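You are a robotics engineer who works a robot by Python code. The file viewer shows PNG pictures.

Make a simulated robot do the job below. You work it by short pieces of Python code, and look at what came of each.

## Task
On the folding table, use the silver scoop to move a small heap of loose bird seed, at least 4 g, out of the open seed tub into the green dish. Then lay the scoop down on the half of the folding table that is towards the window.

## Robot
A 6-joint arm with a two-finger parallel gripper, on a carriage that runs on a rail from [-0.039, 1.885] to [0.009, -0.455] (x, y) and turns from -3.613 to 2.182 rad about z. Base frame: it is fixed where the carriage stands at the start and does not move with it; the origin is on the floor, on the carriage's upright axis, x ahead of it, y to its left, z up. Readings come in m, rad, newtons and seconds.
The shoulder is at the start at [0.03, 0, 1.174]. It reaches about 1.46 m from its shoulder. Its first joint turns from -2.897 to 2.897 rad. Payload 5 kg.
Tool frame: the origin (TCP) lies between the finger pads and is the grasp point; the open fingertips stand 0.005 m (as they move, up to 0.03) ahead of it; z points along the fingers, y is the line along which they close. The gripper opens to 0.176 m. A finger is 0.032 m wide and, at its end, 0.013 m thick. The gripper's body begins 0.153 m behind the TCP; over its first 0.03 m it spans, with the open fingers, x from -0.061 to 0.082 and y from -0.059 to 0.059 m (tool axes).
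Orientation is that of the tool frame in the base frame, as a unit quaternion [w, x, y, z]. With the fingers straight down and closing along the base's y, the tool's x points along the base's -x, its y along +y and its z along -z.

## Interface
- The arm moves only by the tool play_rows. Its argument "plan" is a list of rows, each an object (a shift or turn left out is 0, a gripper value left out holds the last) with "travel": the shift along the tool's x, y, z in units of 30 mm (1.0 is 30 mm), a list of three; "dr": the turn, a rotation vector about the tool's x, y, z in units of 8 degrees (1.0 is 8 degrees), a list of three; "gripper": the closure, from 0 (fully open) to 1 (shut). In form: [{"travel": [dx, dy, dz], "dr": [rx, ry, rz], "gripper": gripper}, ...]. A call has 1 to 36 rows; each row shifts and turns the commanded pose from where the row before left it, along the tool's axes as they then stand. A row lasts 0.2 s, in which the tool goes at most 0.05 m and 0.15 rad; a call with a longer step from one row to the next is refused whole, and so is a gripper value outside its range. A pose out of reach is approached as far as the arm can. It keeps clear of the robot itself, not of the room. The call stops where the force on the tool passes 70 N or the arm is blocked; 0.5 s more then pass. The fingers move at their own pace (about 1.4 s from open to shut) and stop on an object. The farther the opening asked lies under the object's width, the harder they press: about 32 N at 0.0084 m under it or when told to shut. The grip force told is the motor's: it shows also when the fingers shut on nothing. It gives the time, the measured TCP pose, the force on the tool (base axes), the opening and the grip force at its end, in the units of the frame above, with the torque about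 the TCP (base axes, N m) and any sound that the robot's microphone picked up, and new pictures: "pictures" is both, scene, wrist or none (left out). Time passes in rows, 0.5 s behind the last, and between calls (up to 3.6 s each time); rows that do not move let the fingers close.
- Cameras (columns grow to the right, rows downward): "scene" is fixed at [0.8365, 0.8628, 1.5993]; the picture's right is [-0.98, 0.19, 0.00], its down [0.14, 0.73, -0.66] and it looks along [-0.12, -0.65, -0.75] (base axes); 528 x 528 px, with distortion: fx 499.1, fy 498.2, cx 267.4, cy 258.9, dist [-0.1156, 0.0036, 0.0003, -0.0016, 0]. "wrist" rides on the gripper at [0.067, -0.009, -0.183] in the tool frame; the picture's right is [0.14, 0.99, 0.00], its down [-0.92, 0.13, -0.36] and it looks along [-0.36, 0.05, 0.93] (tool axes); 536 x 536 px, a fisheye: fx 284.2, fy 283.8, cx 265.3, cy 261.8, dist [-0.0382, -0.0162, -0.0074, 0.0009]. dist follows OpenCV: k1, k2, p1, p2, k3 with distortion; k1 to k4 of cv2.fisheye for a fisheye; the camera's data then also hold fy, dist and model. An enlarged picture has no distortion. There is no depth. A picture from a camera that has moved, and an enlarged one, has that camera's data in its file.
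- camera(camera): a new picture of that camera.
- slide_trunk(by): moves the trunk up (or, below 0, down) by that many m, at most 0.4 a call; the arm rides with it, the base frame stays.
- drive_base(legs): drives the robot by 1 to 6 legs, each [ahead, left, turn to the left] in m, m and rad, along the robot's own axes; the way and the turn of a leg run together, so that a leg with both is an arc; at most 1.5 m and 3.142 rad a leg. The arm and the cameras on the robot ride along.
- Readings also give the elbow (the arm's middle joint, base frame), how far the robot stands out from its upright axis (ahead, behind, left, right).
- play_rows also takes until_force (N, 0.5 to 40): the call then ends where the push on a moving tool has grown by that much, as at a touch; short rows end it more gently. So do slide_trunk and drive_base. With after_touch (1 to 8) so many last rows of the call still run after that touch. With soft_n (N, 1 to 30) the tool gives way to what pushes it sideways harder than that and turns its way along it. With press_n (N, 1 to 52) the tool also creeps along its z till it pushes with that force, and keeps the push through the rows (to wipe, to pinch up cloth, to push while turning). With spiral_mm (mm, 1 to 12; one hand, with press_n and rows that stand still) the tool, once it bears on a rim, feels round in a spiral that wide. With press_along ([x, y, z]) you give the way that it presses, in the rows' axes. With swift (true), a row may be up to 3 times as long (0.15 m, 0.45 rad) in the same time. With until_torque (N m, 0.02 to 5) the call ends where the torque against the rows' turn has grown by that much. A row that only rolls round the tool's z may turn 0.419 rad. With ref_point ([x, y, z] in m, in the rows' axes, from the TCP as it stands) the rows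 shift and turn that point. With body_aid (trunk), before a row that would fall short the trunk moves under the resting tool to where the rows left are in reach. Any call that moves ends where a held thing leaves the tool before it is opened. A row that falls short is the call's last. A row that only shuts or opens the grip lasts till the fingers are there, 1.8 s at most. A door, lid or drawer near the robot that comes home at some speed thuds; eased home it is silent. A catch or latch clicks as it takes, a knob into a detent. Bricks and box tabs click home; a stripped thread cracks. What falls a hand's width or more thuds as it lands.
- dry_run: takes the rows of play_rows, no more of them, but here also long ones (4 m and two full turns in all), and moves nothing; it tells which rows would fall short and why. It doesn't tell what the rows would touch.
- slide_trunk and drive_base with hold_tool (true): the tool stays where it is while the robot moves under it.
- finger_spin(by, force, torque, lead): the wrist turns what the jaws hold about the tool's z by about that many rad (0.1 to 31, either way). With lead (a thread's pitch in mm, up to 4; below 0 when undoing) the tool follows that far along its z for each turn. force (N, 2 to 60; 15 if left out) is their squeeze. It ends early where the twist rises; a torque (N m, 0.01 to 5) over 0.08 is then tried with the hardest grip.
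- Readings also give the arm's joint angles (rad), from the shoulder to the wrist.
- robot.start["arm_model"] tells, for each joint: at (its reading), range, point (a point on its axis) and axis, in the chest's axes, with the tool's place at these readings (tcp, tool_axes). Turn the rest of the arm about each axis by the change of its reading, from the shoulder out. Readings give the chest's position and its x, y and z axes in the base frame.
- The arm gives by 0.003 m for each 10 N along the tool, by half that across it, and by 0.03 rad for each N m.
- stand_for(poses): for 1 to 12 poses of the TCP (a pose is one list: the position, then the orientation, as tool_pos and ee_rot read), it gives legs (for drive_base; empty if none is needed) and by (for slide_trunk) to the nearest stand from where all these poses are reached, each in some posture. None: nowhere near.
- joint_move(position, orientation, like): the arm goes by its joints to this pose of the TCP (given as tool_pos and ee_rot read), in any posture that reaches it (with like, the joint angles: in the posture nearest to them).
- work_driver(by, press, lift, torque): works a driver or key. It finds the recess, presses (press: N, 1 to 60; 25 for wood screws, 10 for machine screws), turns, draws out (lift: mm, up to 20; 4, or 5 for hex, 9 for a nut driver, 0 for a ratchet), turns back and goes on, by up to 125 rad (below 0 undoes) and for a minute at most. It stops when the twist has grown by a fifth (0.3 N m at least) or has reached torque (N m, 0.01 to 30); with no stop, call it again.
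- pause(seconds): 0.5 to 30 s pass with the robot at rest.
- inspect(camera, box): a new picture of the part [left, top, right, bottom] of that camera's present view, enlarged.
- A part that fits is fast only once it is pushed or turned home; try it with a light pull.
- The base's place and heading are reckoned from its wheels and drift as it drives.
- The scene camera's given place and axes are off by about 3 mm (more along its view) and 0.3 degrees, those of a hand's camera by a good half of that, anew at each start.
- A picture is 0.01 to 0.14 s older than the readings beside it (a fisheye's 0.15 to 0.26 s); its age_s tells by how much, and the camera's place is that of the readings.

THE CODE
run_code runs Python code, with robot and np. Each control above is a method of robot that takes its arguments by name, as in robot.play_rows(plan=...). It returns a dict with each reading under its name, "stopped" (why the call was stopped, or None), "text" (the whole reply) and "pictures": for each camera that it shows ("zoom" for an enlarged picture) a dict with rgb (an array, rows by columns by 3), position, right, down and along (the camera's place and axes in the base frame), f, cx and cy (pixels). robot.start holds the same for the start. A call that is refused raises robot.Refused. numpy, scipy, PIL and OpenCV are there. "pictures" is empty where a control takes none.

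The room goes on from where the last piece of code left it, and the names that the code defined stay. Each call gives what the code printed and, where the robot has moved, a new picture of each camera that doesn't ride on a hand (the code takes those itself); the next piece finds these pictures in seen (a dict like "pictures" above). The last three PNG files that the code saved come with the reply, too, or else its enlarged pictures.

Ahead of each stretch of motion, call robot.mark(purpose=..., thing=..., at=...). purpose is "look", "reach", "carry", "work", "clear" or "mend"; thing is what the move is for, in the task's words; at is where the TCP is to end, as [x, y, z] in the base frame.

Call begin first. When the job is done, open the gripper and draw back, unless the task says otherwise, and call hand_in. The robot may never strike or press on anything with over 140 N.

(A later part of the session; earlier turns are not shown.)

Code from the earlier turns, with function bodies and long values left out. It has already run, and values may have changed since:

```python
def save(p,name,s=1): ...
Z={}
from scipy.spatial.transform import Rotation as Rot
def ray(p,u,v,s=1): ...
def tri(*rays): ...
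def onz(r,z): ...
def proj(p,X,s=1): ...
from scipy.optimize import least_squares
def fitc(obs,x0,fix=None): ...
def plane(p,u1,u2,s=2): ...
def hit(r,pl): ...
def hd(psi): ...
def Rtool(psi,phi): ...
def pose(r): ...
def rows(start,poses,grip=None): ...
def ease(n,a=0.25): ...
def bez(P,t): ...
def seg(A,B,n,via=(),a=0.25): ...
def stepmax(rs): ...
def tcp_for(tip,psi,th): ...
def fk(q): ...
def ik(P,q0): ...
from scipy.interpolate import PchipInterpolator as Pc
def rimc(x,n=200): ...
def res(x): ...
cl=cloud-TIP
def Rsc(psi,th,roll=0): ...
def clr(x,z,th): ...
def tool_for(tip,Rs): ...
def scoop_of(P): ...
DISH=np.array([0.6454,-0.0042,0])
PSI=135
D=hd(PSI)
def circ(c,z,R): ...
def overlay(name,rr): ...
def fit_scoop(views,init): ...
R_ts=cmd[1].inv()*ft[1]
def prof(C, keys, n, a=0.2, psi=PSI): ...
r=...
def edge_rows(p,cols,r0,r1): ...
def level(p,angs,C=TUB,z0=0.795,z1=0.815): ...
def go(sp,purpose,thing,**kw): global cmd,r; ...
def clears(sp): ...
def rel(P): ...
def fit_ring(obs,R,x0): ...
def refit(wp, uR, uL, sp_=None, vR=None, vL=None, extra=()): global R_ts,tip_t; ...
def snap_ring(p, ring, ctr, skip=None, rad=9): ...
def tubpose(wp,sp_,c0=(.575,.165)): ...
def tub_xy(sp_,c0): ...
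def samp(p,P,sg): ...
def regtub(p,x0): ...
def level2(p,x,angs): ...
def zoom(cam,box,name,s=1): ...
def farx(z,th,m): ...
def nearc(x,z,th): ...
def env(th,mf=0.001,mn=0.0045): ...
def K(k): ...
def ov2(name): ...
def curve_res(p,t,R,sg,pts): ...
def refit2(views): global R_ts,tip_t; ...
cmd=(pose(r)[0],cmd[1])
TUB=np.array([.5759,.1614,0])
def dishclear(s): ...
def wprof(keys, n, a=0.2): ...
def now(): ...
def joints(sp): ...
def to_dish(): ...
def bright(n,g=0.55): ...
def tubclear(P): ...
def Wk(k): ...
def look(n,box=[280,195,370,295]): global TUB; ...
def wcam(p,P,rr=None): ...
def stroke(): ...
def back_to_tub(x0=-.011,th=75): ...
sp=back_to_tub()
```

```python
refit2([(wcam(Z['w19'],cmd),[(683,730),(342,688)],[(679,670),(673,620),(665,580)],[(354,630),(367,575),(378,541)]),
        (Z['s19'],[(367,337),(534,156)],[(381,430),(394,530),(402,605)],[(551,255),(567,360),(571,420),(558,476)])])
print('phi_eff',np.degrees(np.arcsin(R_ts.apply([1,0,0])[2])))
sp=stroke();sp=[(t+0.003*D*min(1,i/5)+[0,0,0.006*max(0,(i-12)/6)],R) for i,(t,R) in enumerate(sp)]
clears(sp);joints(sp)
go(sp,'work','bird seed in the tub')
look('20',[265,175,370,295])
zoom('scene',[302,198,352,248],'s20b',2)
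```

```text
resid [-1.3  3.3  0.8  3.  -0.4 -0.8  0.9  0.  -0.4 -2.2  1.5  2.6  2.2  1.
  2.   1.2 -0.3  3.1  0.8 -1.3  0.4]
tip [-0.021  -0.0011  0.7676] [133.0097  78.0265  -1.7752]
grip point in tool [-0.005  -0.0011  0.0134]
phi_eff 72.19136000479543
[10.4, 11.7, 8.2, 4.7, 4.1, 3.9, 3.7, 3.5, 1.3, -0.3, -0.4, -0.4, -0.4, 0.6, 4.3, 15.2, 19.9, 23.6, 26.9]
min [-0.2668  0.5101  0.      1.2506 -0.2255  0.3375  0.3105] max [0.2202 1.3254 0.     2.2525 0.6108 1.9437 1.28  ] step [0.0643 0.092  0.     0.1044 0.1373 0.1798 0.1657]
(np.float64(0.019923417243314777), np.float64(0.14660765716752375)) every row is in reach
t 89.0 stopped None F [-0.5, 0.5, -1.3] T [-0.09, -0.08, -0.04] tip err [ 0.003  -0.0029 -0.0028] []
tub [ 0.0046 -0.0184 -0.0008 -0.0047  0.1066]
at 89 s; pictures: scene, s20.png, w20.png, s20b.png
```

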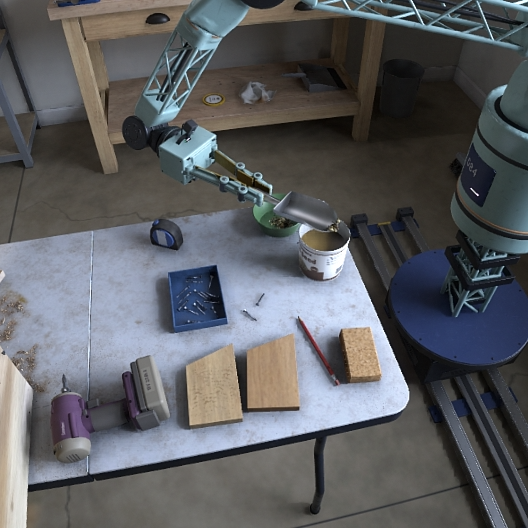

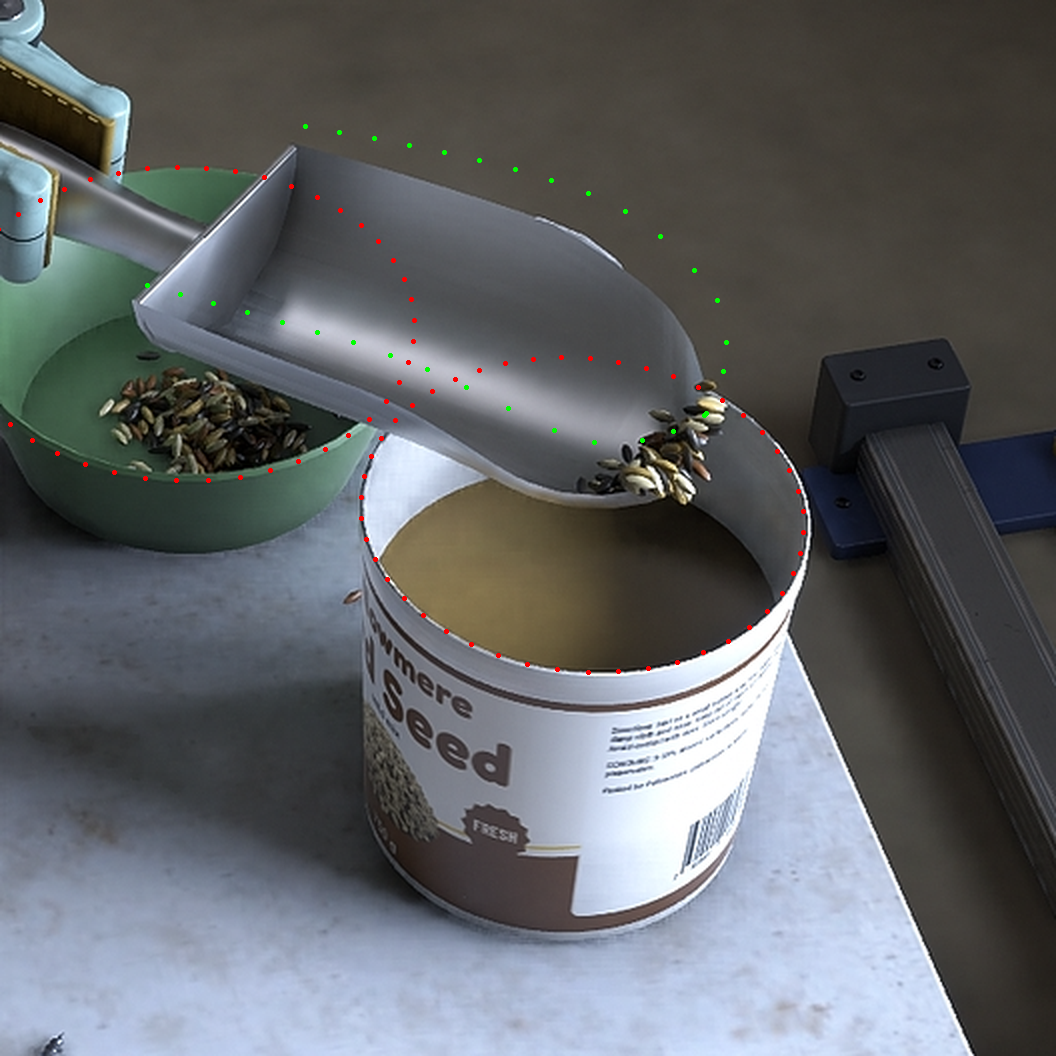

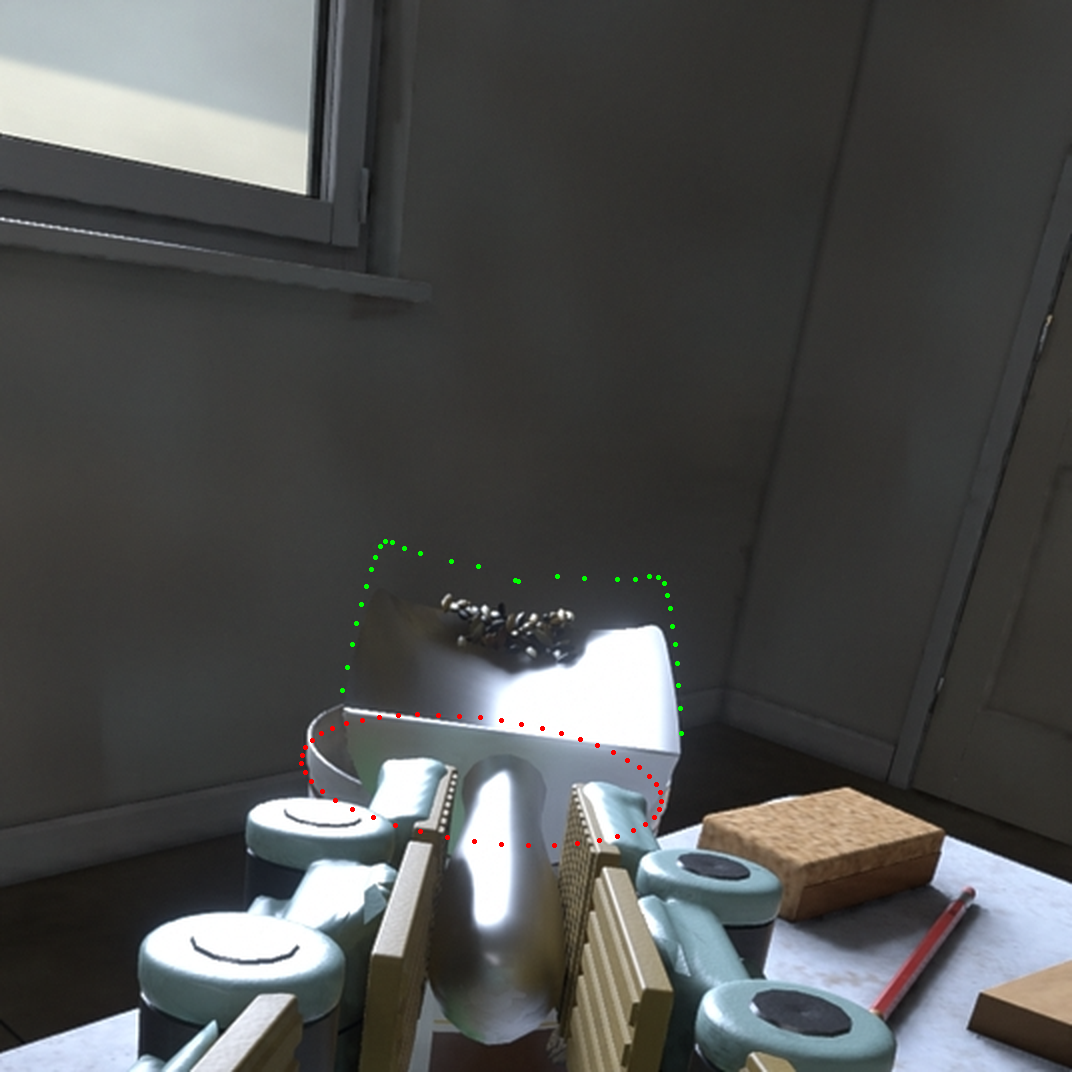

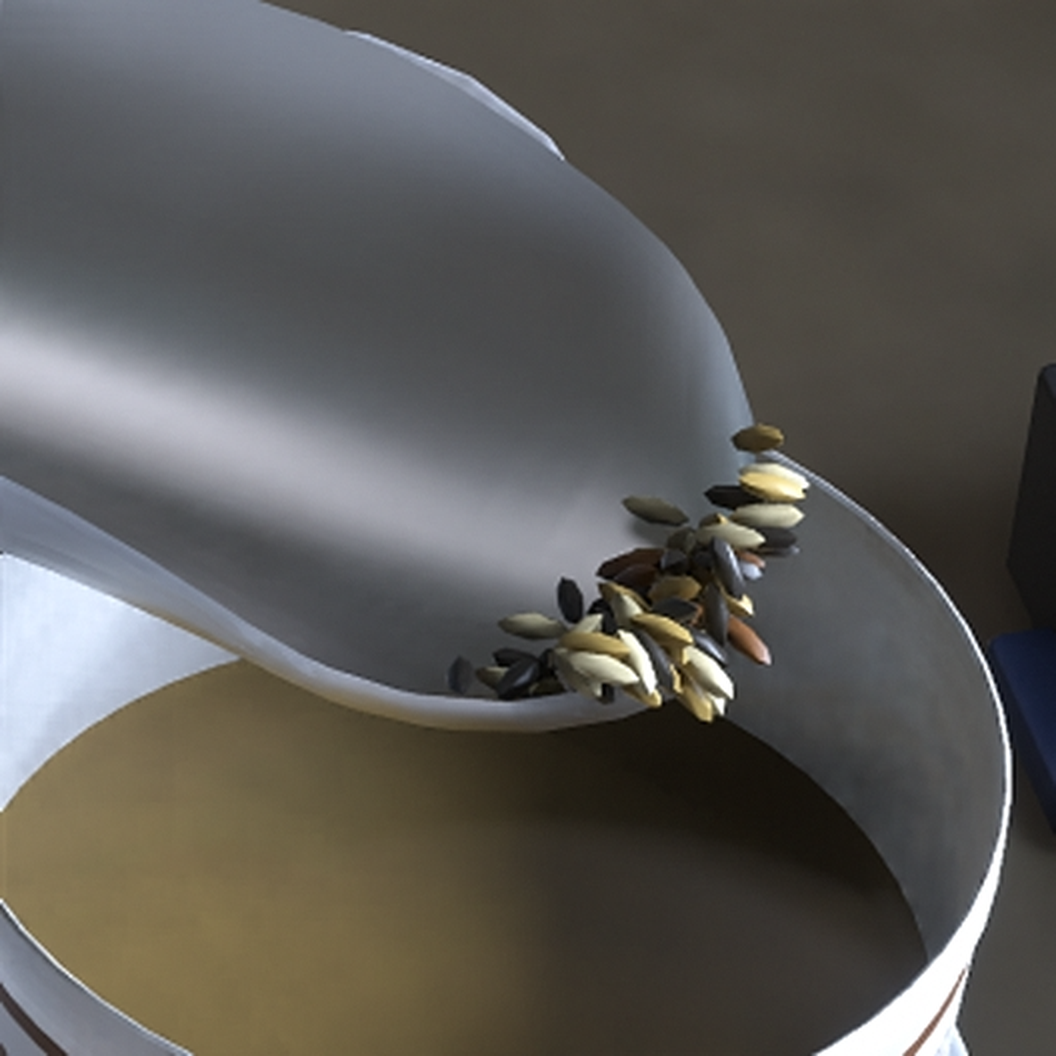

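```python
refit2([(wcam(Z['w20'],cmd),[(680,753),(343,708)],[(675,700),(668,660),(657,627)],[(352,665),(362,625),(375,591)]),
        (Z['s20'],[(134,303),(295,146)],[(260,354),(390,402),(500,464),(580,493)],[(410,177),(550,223),(630,273),(680,330),(699,380)])])
print('phi_eff',np.degrees(np.arcsin(R_ts.apply([1,0,0])[2])))
sp=wprof([now(),[.607,.082,.882,120,-6,0],[.642,.006,.828,108,4,0],[.644,-.004,.795,108,24,0],[.643,-.004,.775,112,50,0],[.647,-.008,.768,118,92,0]],28,a=0.14)
clears(sp);print([round(float(dishclear(s)*1000)) for s in sp]);joints(sp)
assert min(tubclear(s[1].apply(cl)+s[0]-TUB) for s in sp)>0.008
go(sp+[sp[-1]],'work','bird seed into the green dish')
zoom('scene',[240,160,320,245],'s21',2)
zoom('wrist',[170,90,370,290],'w21',2)
zoom('scene',[258,195,304,238],'s21b',2);bright('s21b')
```

```text
resid [ 3.6  4.   2.3  6.4 -2.2 -1.9  2.9 -2.2 -3.1 -5.3  4.1 -4.4  2.  -6.5
  5.6  1.4 -1.9 -2.7  4.2  1.1  3.3  1.8  5.2]
tip [ 0.0276 -0.0048  0.875 ] [134.7943  -5.678    0.0611]
grip point in tool [-0.0033 -0.0003  0.0098]
phi_eff 78.51302877315936
[18.4, 20.5, 23.6, 27.2, 30.3, 33.4, 40.9, 51.6, 65.4, 80.8, 93.7, 102.1, 106.5, 109.7, 111.3, 111.1, 110.9, 110.6, 110.3, 110.2, 109.9, 109.9, 106.0, 101.2, 96.4, 92.5, 89.9, 89.0]
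[80, 80, 82, 85, 89, 91, 88, 82, 75, 67, 57, 49, 43, 39, 36, 35, 36, 37, 33, 32, 31, 30, 28, 28, 27, 27, 27, 27]
min [-0.1583  0.5239  0.      1.2518 -0.6722  0.3622  0.3273] max [0.5601 1.3247 0.     2.2525 0.6893 1.9432 1.8832] step [0.0812 0.0778 0.     0.0798 0.2466 0.1172 0.2909]
(np.float64(0.024398944107509476), np.float64(0.11670436963516832)) every row is in reach
t 95.0 stopped None F [0.0, 0.2, -1.1] T [-0.05, -0.03, 0.01] tip err [ 0.0013 -0.0032 -0.0016] []
at 95 s; pictures: scene, s21.png, w21.png, s21b.png
```

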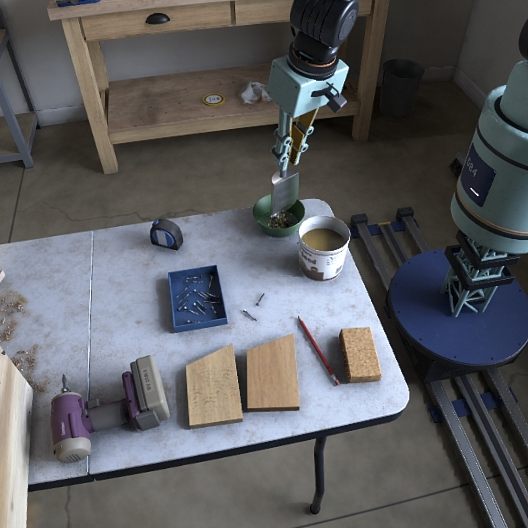

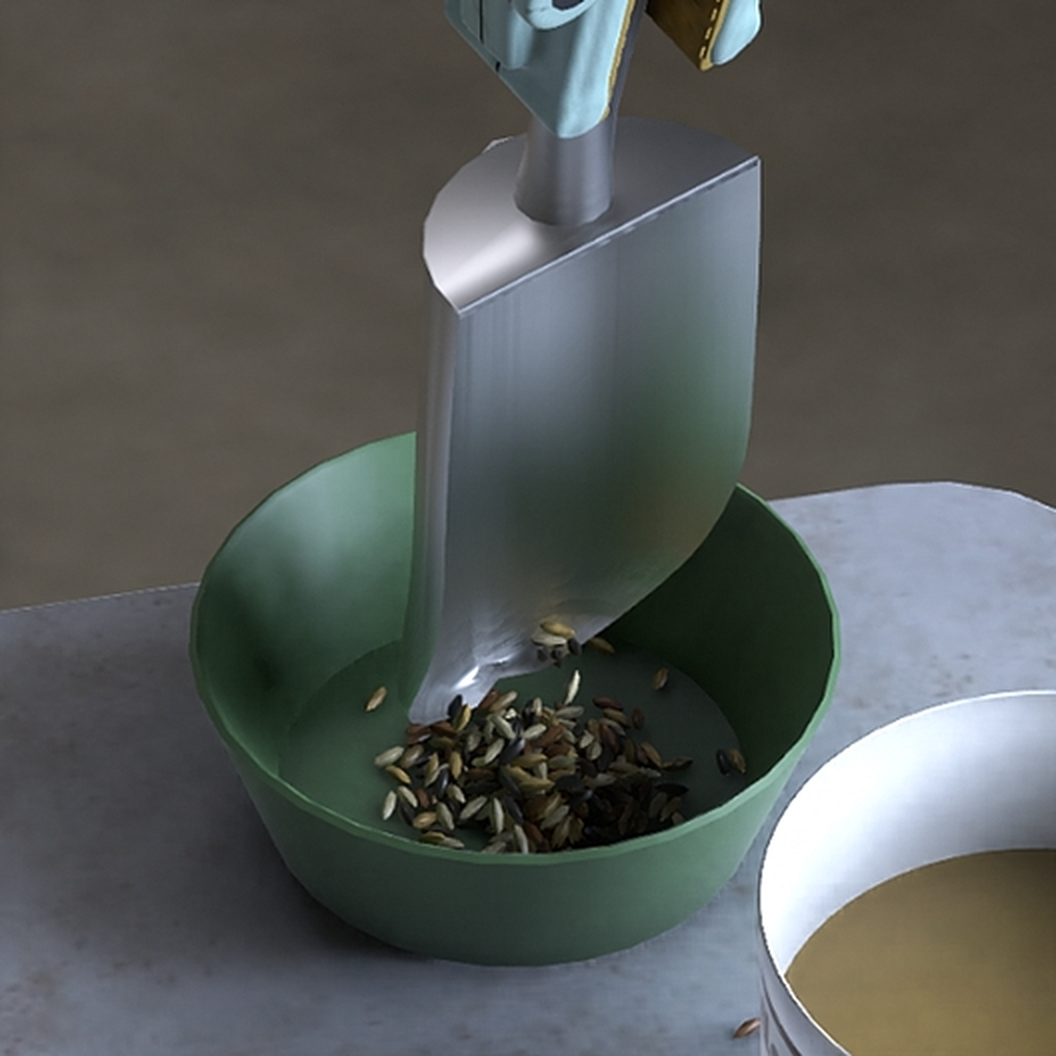

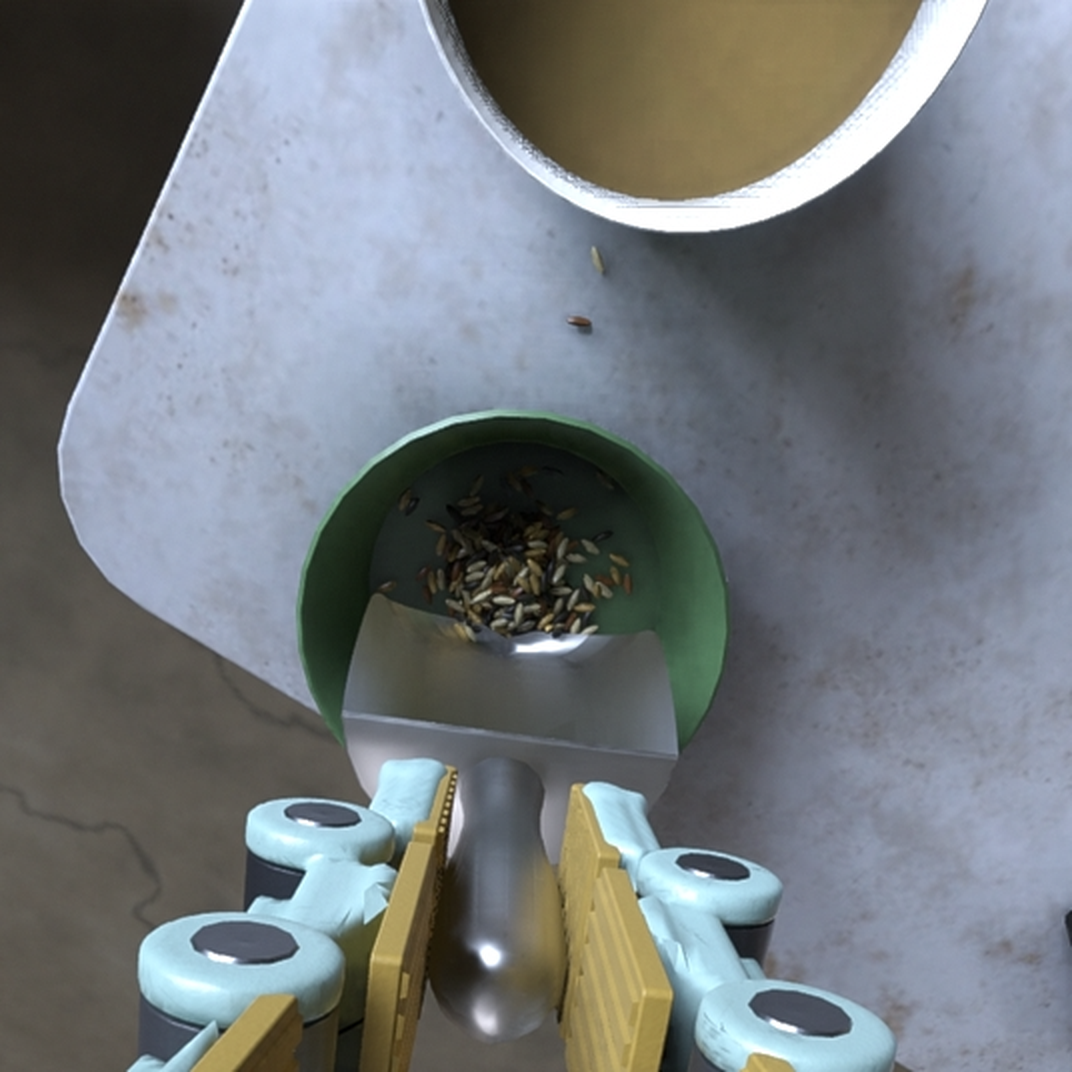

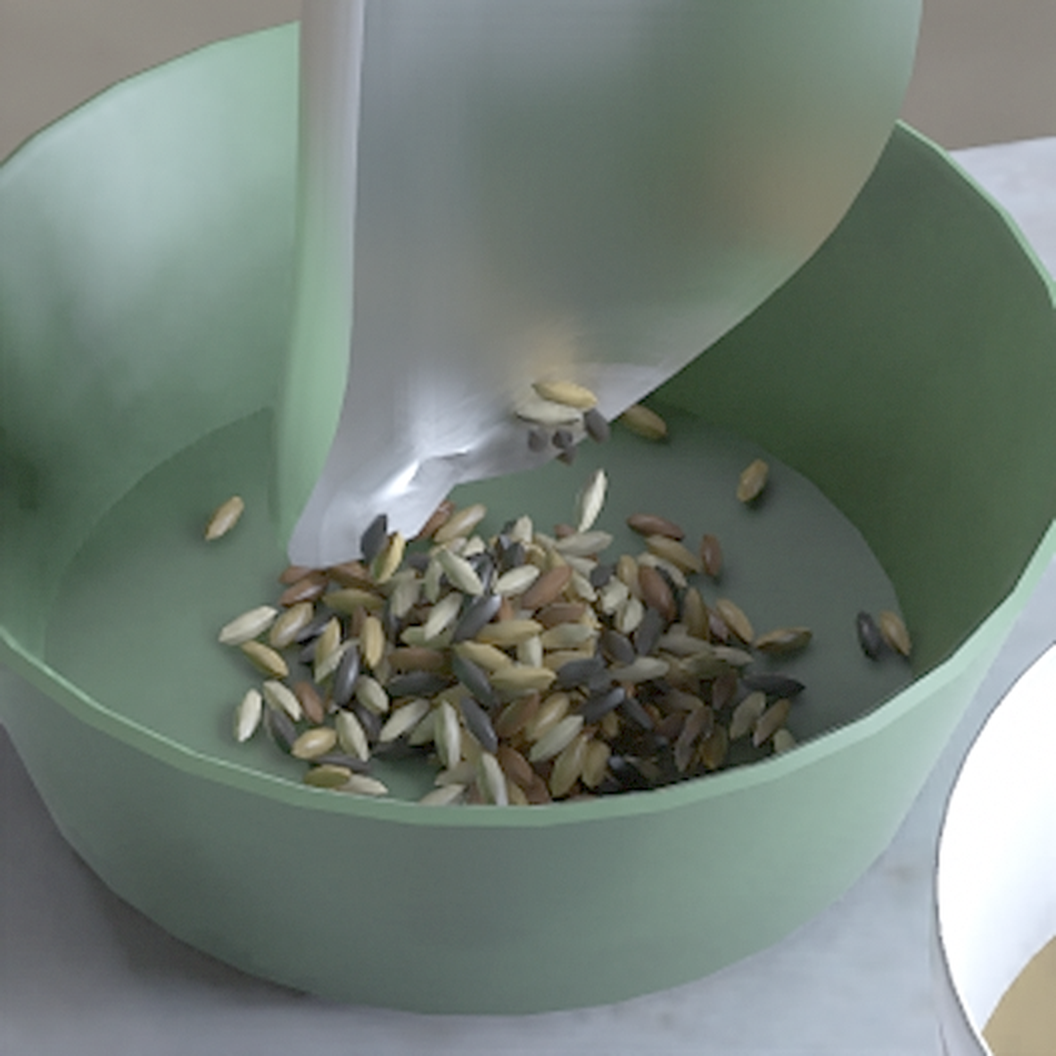

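```python
refit2([(wcam(Z['w21'],cmd),[(678,757),(342,712)],[(673,710),(666,670),(655,631)],[(351,670),(361,630),(374,595)]),
        (Z['s21'],[(459,314),(759,158)],[(453,430),(447,560),(437,650),(417,705)],[(756,280),(750,420),(730,505),(680,570),(630,609)])])
print('phi_eff',np.degrees(np.arcsin(R_ts.apply([1,0,0])[2])))
zoom('wrist',[236,146,304,214],'w21b',2);bright('w21b',0.5)
zoom('scene',[266,207,298,232],'s21c',2);bright('s21c',0.5)
print(Z['w21b']['f'],(DISH+[0,0,.745]-Z['w21b']['position'])@Z['w21b']['along'])
```

```text
resid [-2.9 -0.   2.4  2.2  0.2 -0.9 -0.8 -1.3 -1.5 -1.7 -1.3  1.   0.2  0.3
  1.9  1.3  0.7 -3.3  3.6  2.   1.9 -4.6  2.8]
tip [-0.1586  0.064   0.762 ] [-68.4262  89.477  173.7935]
grip point in tool [-0.006  -0.001   0.0159]
phi_eff 77.03315769058331
1992.3 0.38938100999999997
at 95 s; pictures: w21b.png, s21c.png
```

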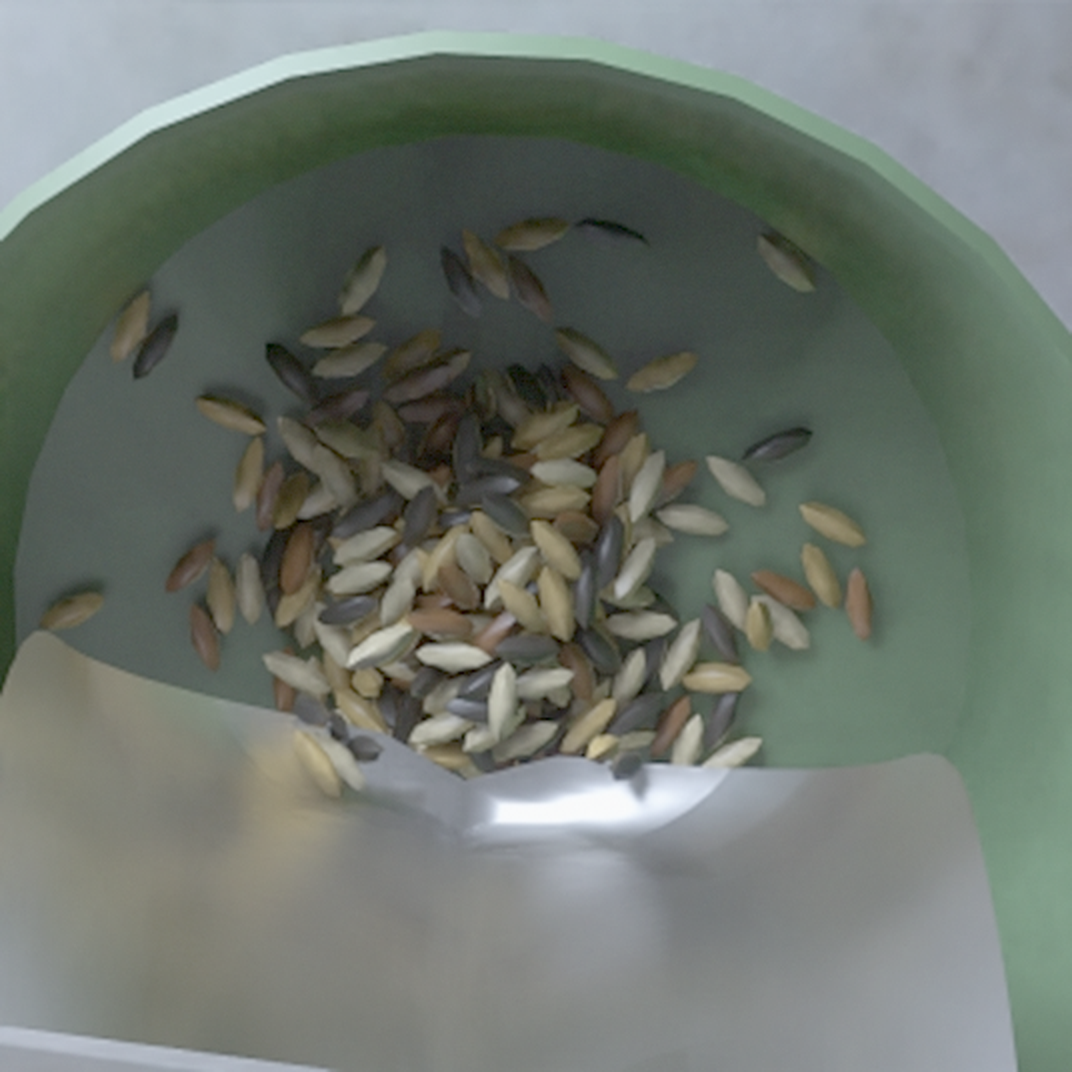

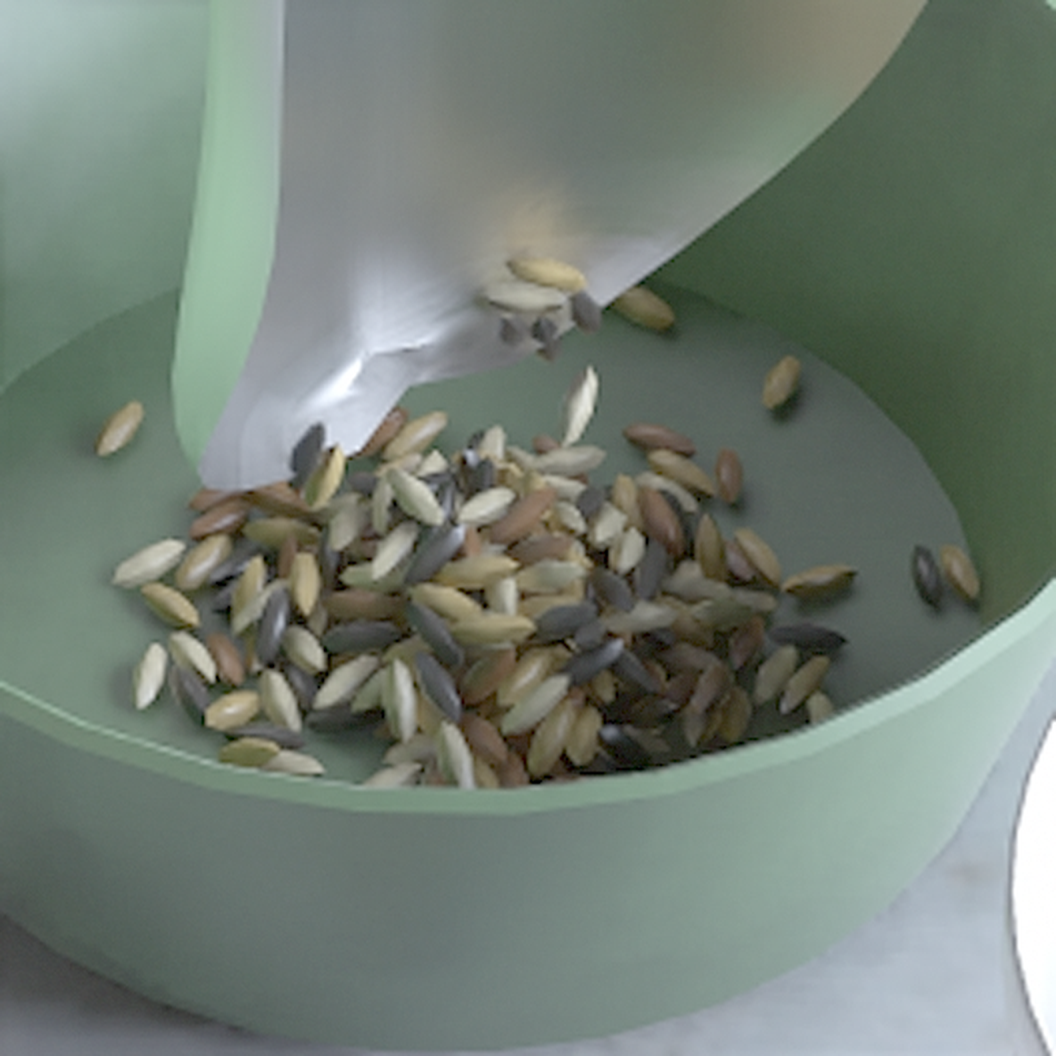

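```python
wb_,sb_=Z['w21b'],Z['s21c'];o=[]
for n,u,v in [('floor',(130,326),(959,572)),('floor',(155,346),(927,575)),('floor',(72,610),(781,382)),('floor',(190,566),(729,476)),('floor',(231,414),(820,580)),('floor',(717,677),(150,676)),('floor',(832,524),(250,752)),
              ('top',(523,604),(477,571)),('top',(556,603),(447,601)),('top',(555,549),(492,629)),('top',(440,622),(522,514)),('top',(454,656),(485,506)),('top',(527,648),(435,552)),('top',(502,702),(415,496)),
              ('flank',(563,473),(535,704)),('flank',(647,486),(455,755)),('flank',(635,568),(400,700)),('flank',(358,578),(607,523)),('flank',(408,480),(640,617)),('flank',(297,673),(565,460)),('flank',(608,552),(437,685))]:
    X,e=tri(ray(wb_,*u,2),ray(sb_,*v,2));print(n,X,e);o.append(X)
o=np.array(o);z0=o[:7,2].mean()-0.0014;h=o[7:,2]+0.0005-z0
s=least_squares(lambda x:x[2]*(1-np.hypot(o[7:,0]-x[0],o[7:,1]-x[1])/x[3])-h,[*o[7:14,:2].mean(0),.015,.025]);print(s.x,'mL',np.pi*s.x[3]**2*s.x[2]/3*1e6)
```

```text
floor [ 0.5985 -0.0049  0.7347] [0.001, 0.001]
floor [ 0.6014 -0.005   0.7348] [0.0011, 0.0011]
floor [ 0.6085 -0.0318  0.7343] [0.0012, 0.0012]
floor [ 0.6156 -0.0211  0.7343] [0.0013, 0.0013]
floor [ 0.6108 -0.006   0.735 ] [0.0012, 0.0012]
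floor [ 0.6678 -0.0008  0.7367] [0.0023, 0.0023]
floor [0.6641 0.0213 0.7489] [0.0015, 0.0015]
top [ 0.6426 -0.0012  0.7466] [0.0014, 0.0014]
top [0.6454 0.0003 0.7449] [0.0014, 0.0014]
top [0.6423 0.0045 0.745 ] [0.0013, 0.0013]
top [ 0.6372 -0.0075  0.7464] [0.0013, 0.0013]
top [ 0.6402 -0.0094  0.7461] [0.0014, 0.0014]
top [ 0.6455 -0.0046  0.7461] [0.0014, 0.0014]
top [ 0.6463 -0.0098  0.748 ] [0.0014, 0.0014]
flank [0.6395 0.0096 0.7404] [0.0012, 0.0012]
flank [0.6471 0.013  0.7389] [0.0012, 0.0012]
flank [0.6507 0.0061 0.7397] [0.0014, 0.0014]
flank [ 0.629  -0.0101  0.7413] [0.0012, 0.0012]
flank [ 0.628  -0.0001  0.7393] [0.001, 0.001]
flank [ 0.63   -0.0229  0.7371] [0.0013, 0.0013]
flank [0.6474 0.0062 0.7408] [0.0013, 0.0013]
[ 0.6428 -0.0064  0.0142  0.0251] mL 9.366262878965168
at 95 s; pictures: none, as the robot has not moved
```

```python
PSI=95;D=hd(PSI);Lft=hd(PSI+90)
for th in (80,84,88):
    xs=[x for x in np.arange(-0.05,0.03,0.001) if clr(x,.752,th)>=0.007];print(th,min(xs),max(xs))
def back_to_tub(x0=-.022,th=83):
    A=scoop_of(cmd)
    P=np.array([A[0],[.642,.003,.800],[.634,.022,.845],[.606,.082,.872],K((0.0,0,.850,0))[0],K((-0.012,0,.808,0))[0],K((x0,0,.768,0))[0]])
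    Rl=[A[1],Rsc(114,62),Rsc(108,40),Rsc(101,36),Rsc(PSI,46),Rsc(PSI,68),Rsc(PSI,th)];R0=Rl[-1]
    an=np.array([(Rl[i].inv()*Rl[i+1]).magnitude() for i in range(len(Rl)-1)])
    s=np.r_[0,np.cumsum(np.hypot(np.linalg.norm(np.diff(P,axis=0),axis=1),0.2*an))];s/=s[-1]
    rv=np.array([(R0.inv()*R).as_rotvec() for R in Rl])
    e=ease(22,0.18);return [(p,R0*Rot.from_rotvec(v)) for p,v in zip(Pc(s,P)(e),Pc(s,rv)(e))]
sp=back_to_tub();clears(sp);print([round(float(dishclear(s)*1000)) for s in sp]);joints(sp)
print(stepmax(rows(cmd,[tool_for(*s) for s in sp])))
st_=stroke()[2:];joints(sp+st_)
print(robot.dry_run(plan=rows(cmd,[tool_for(*s) for s in (sp+st_)[1::2]+st_[-1:]]))['text'])
P=tool_for(*st_[-1]);print(P[0],P[0]+P[1].apply([-.07,0,-.2]),P[0]+P[1].apply([0,0,-.333]))
```

```text
80 -0.02299999999999998 0.008000000000000049
84 -0.029999999999999985 0.004000000000000045
88 -0.03499999999999999 4.163336342344337e-17
[91.2, 94.0, 97.9, 102.1, 104.5, 101.7, 97.3, 91.1, 84.0, 66.8, 45.6, 29.4, 25.7, 34.8, 30.9, 24.7, 19.2, 16.5, 15.3, 14.8, 14.8, 14.7]
[22, 25, 31, 38, 44, 52, 60, 70, 76, 81, 90, 98, 108, 113, 104, 92, 77, 62, 47, 36, 29, 27]
min [-0.2966  0.442   0.      1.81   -0.6097  0.364   0.484 ] max [0.4091 0.7302 0.     2.2548 0.7809 1.1283 2.0139] step [0.1136 0.056  0.     0.0984 0.254  0.1397 0.3051]
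(np.float64(0.03974065522952507), np.float64(0.143458774924653))
min [-0.2966  0.442   0.      1.81   -0.6097  0.3393  0.0506] max [0.5469 1.2303 0.     2.287  1.0016 1.585  2.0139] step [0.1136 0.0914 0.     0.0984 0.3504 0.1438 0.4333]
every row is in reach
[ 0.5957 -0.0315  0.8749] [ 0.6127 -0.232   0.8082] [ 0.6247 -0.3632  0.8805]
at 95 s; pictures: scene
```

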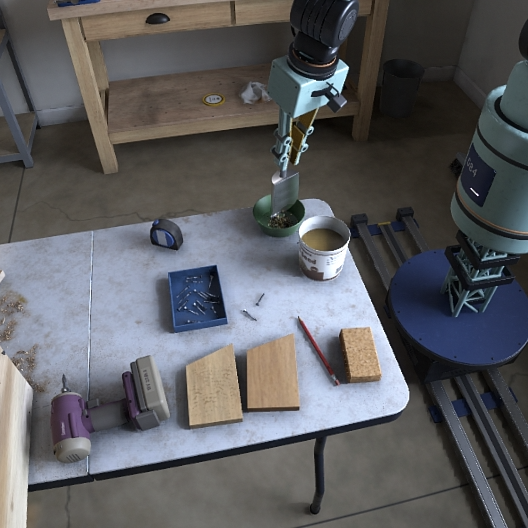

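```python
go(sp,'carry','silver scoop to the seed tub')
look('22',[280,180,370,290])
zoom('scene',[245,185,325,265],'s22b',2);bright('s22b',0.7)
```

```text
(np.float64(0.03974065522952507), np.float64(0.143458774924653)) every row is in reach
t 100.1 stopped None F [0.9, 0.4, -1.5] T [0.03, 0.01, 0.04] tip err [-0.0004 -0.0024 -0.0022] []
tub [ 0.0045 -0.0184 -0.0007 -0.0041  0.1068]
at 100 s; pictures: scene, s22.png, w22.png, s22b.png
```

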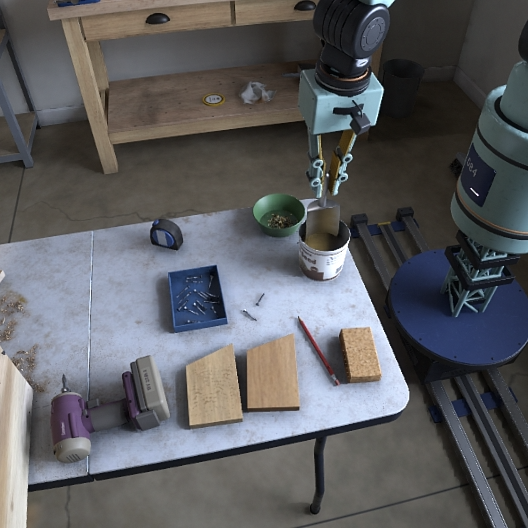

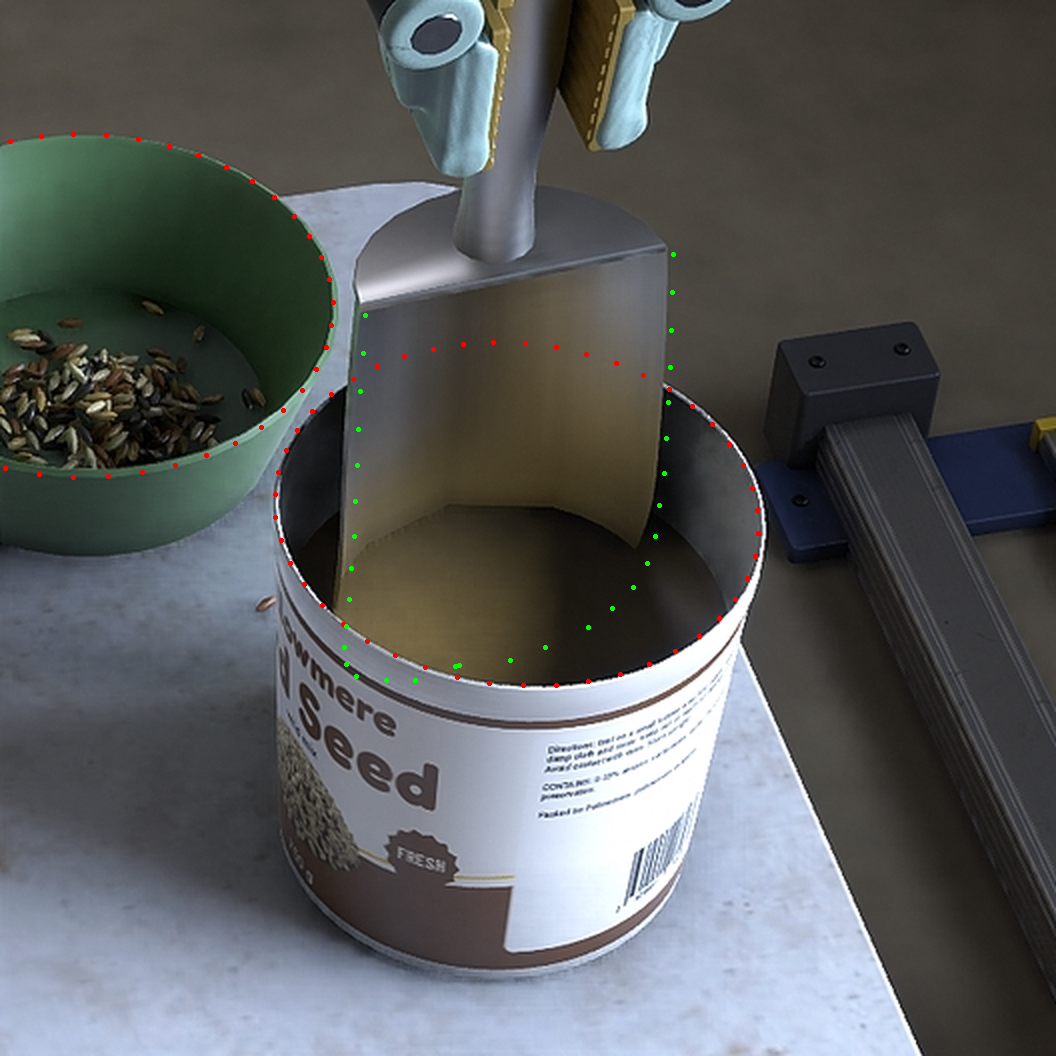

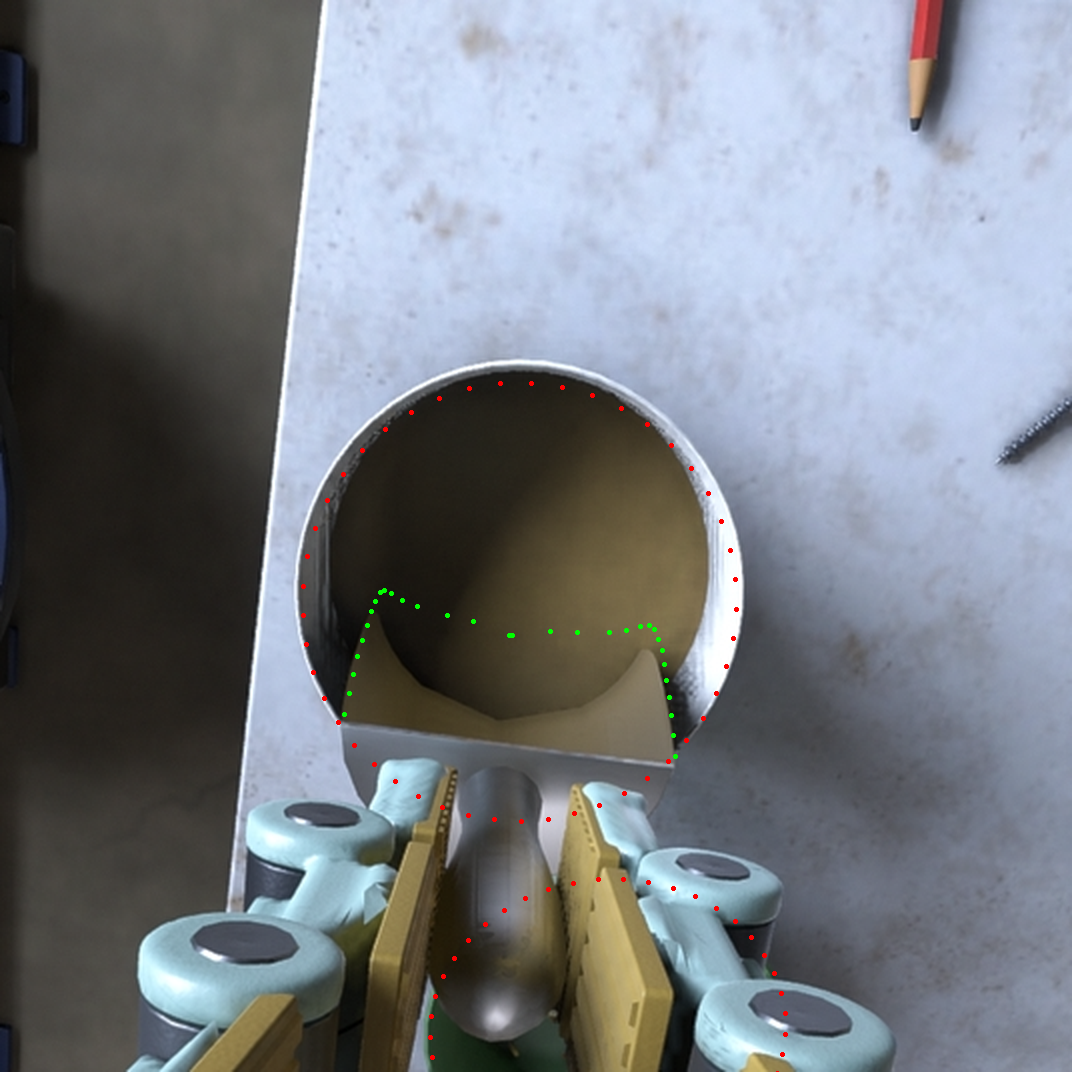

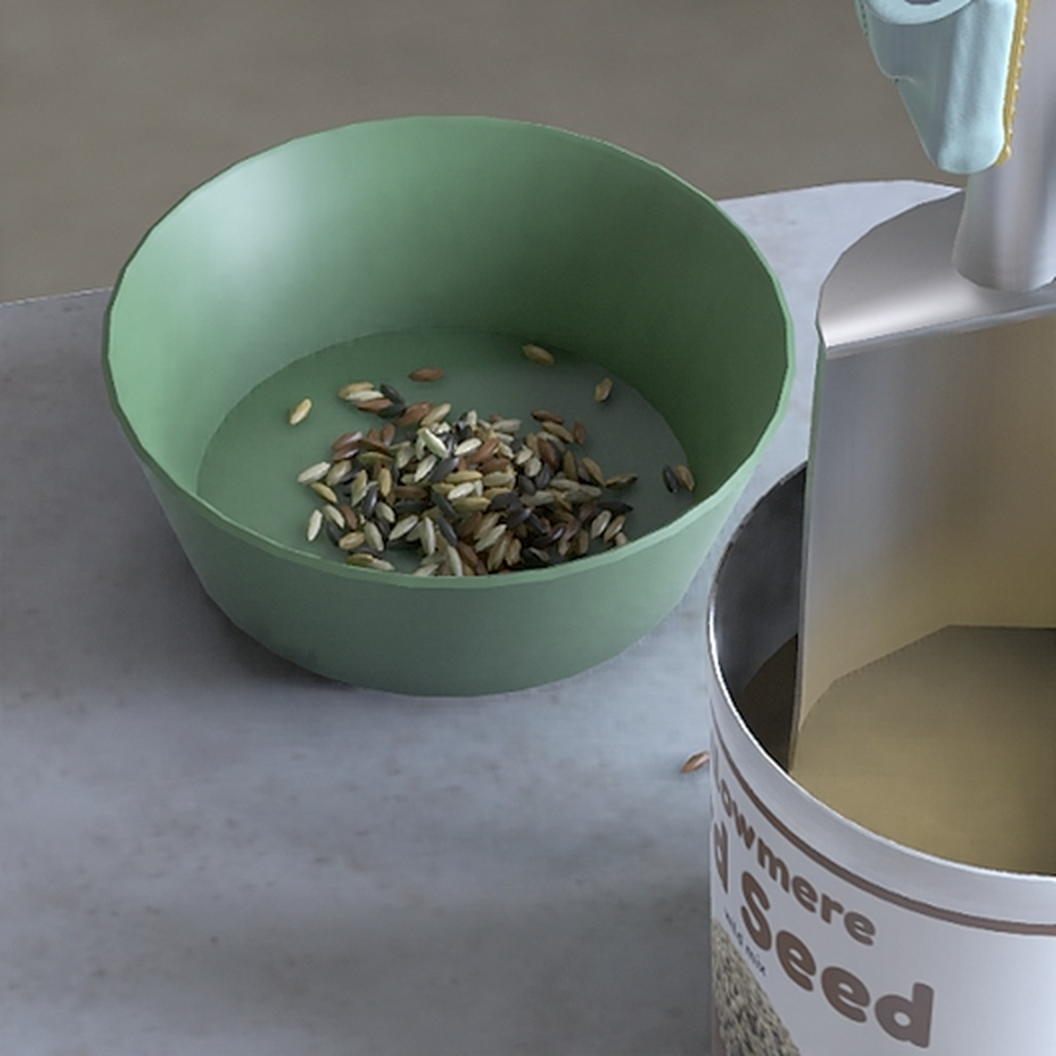

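```python
wc=wcam(Z['w22'],cmd)
x,e=fitc([(wc,[(294,585),(310,505),(360,425),(440,373),(520,359),(600,375),(675,425),(725,500),(744,590),(730,675),(690,740),(310,670),(335,718)])],[.57,.15,.8427,.0547],fix={3:.0547});print(x,e,TUB)
cmd=(cmd[0]+[TUB[0]-x[0],TUB[1]-x[1],-0.0015],cmd[1]);print(cmd[0]-pose(r)[0])
refit2([(wcam(Z['w22'],cmd),[(675,766),(341,723)],[(669,720),(661,680),(652,653)],[(351,680),(363,640),(375,611)]),
        (Z['s22'],[(358,310),(667,247)],[(354,400),(349,510),(343,595)],[(665,340),(659,440),(652,505),(637,547)])])
print('phi_eff',np.degrees(np.arcsin(R_ts.apply([1,0,0])[2])))
t,Rs=scoop_of(cmd)
for u in [(448,504),(551,506)]: X=onz(ray(Z['s22'],*u,2),.8053);print(Rs.inv().apply(X-t))
```

```text
[0.5778 0.1538 0.8491 0.0547] 0.0005065414050238193 [0.5787 0.1496 0.    ]
[ 0.0012 -0.0022  0.0007]
resid [-4.9 -4.9  0.4 -2.3  1.3  0.4 -0.9  1.3  2.5  3.1 -2.  -2.5 -4.5 -2.5
 -1.4 -2.2 -2.5 -1.2 -0.7 -1.3  1.5]
tip [-0.0314  0.0015  0.7657] [102.0904  84.4861   6.9906]
grip point in tool [-0.006  -0.0009  0.0167]
phi_eff 78.54104675627465
[-0.0402 -0.0002 -0.0045]
[-0.0392  0.0229  0.0026]
at 100 s; pictures: none, as the robot has not moved
```

```python
ks=[(-.029,.001,.760,84),(-.026,0,.752,83),(-.021,0,.7478,81),(-.013,0,.747,77),(-.005,0,.747,72.5),(.004,0,.7468,68),(.012,0,.7468,64),(.020,0,.7468,60.3),(.027,0,.7468,57),(.033,0,.7468,54.3),(.037,0,.7485,51.7),
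    (.0415,0,.7685,43.5),(.045,0,.788,35.2),(.048,0,.8055,26.8),(.0485,0,.824,18.4),(.046,0,.844,10),(.040,0,.862,2),(.033,0,.878,-5),(.027,0,.888,-10),(.024,0,.893,-12)]
sp=[K(k) for k in ks];clears(sp);joints(sp)
go(sp,'work','bird seed in the tub')
look('23',[270,170,370,290])
zoom('scene',[300,203,350,253],'s23b',2)
```

```text
[8.9, 9.5, 5.6, 4.8, 4.7, 4.4, 4.2, 4.0, 3.8, 3.4, 1.5, 1.7, 1.4, 1.5, 3.0, 7.6, 16.1, 21.1, 24.1, 26.6]
min [-0.2867  0.5052  0.      1.8608 -0.2511  0.3267  0.0478] max [0.5515 1.2363 0.     2.2953 1.0255 1.6065 2.0141] step [0.1021 0.0898 0.     0.0652 0.2506 0.1458 0.2982]
(np.float64(0.020306187031733102), np.float64(0.14660765716752389)) every row is in reach
t 104.6 stopped None F [0.2, 0.1, -1.5] T [-0.1, -0.02, -0.07] tip err [-0.0003  0.002  -0.001 ] []
tub [ 0.0053 -0.0216 -0.0007 -0.0042  0.0985]
at 105 s; pictures: scene, s23.png, w23.png, s23b.png
```

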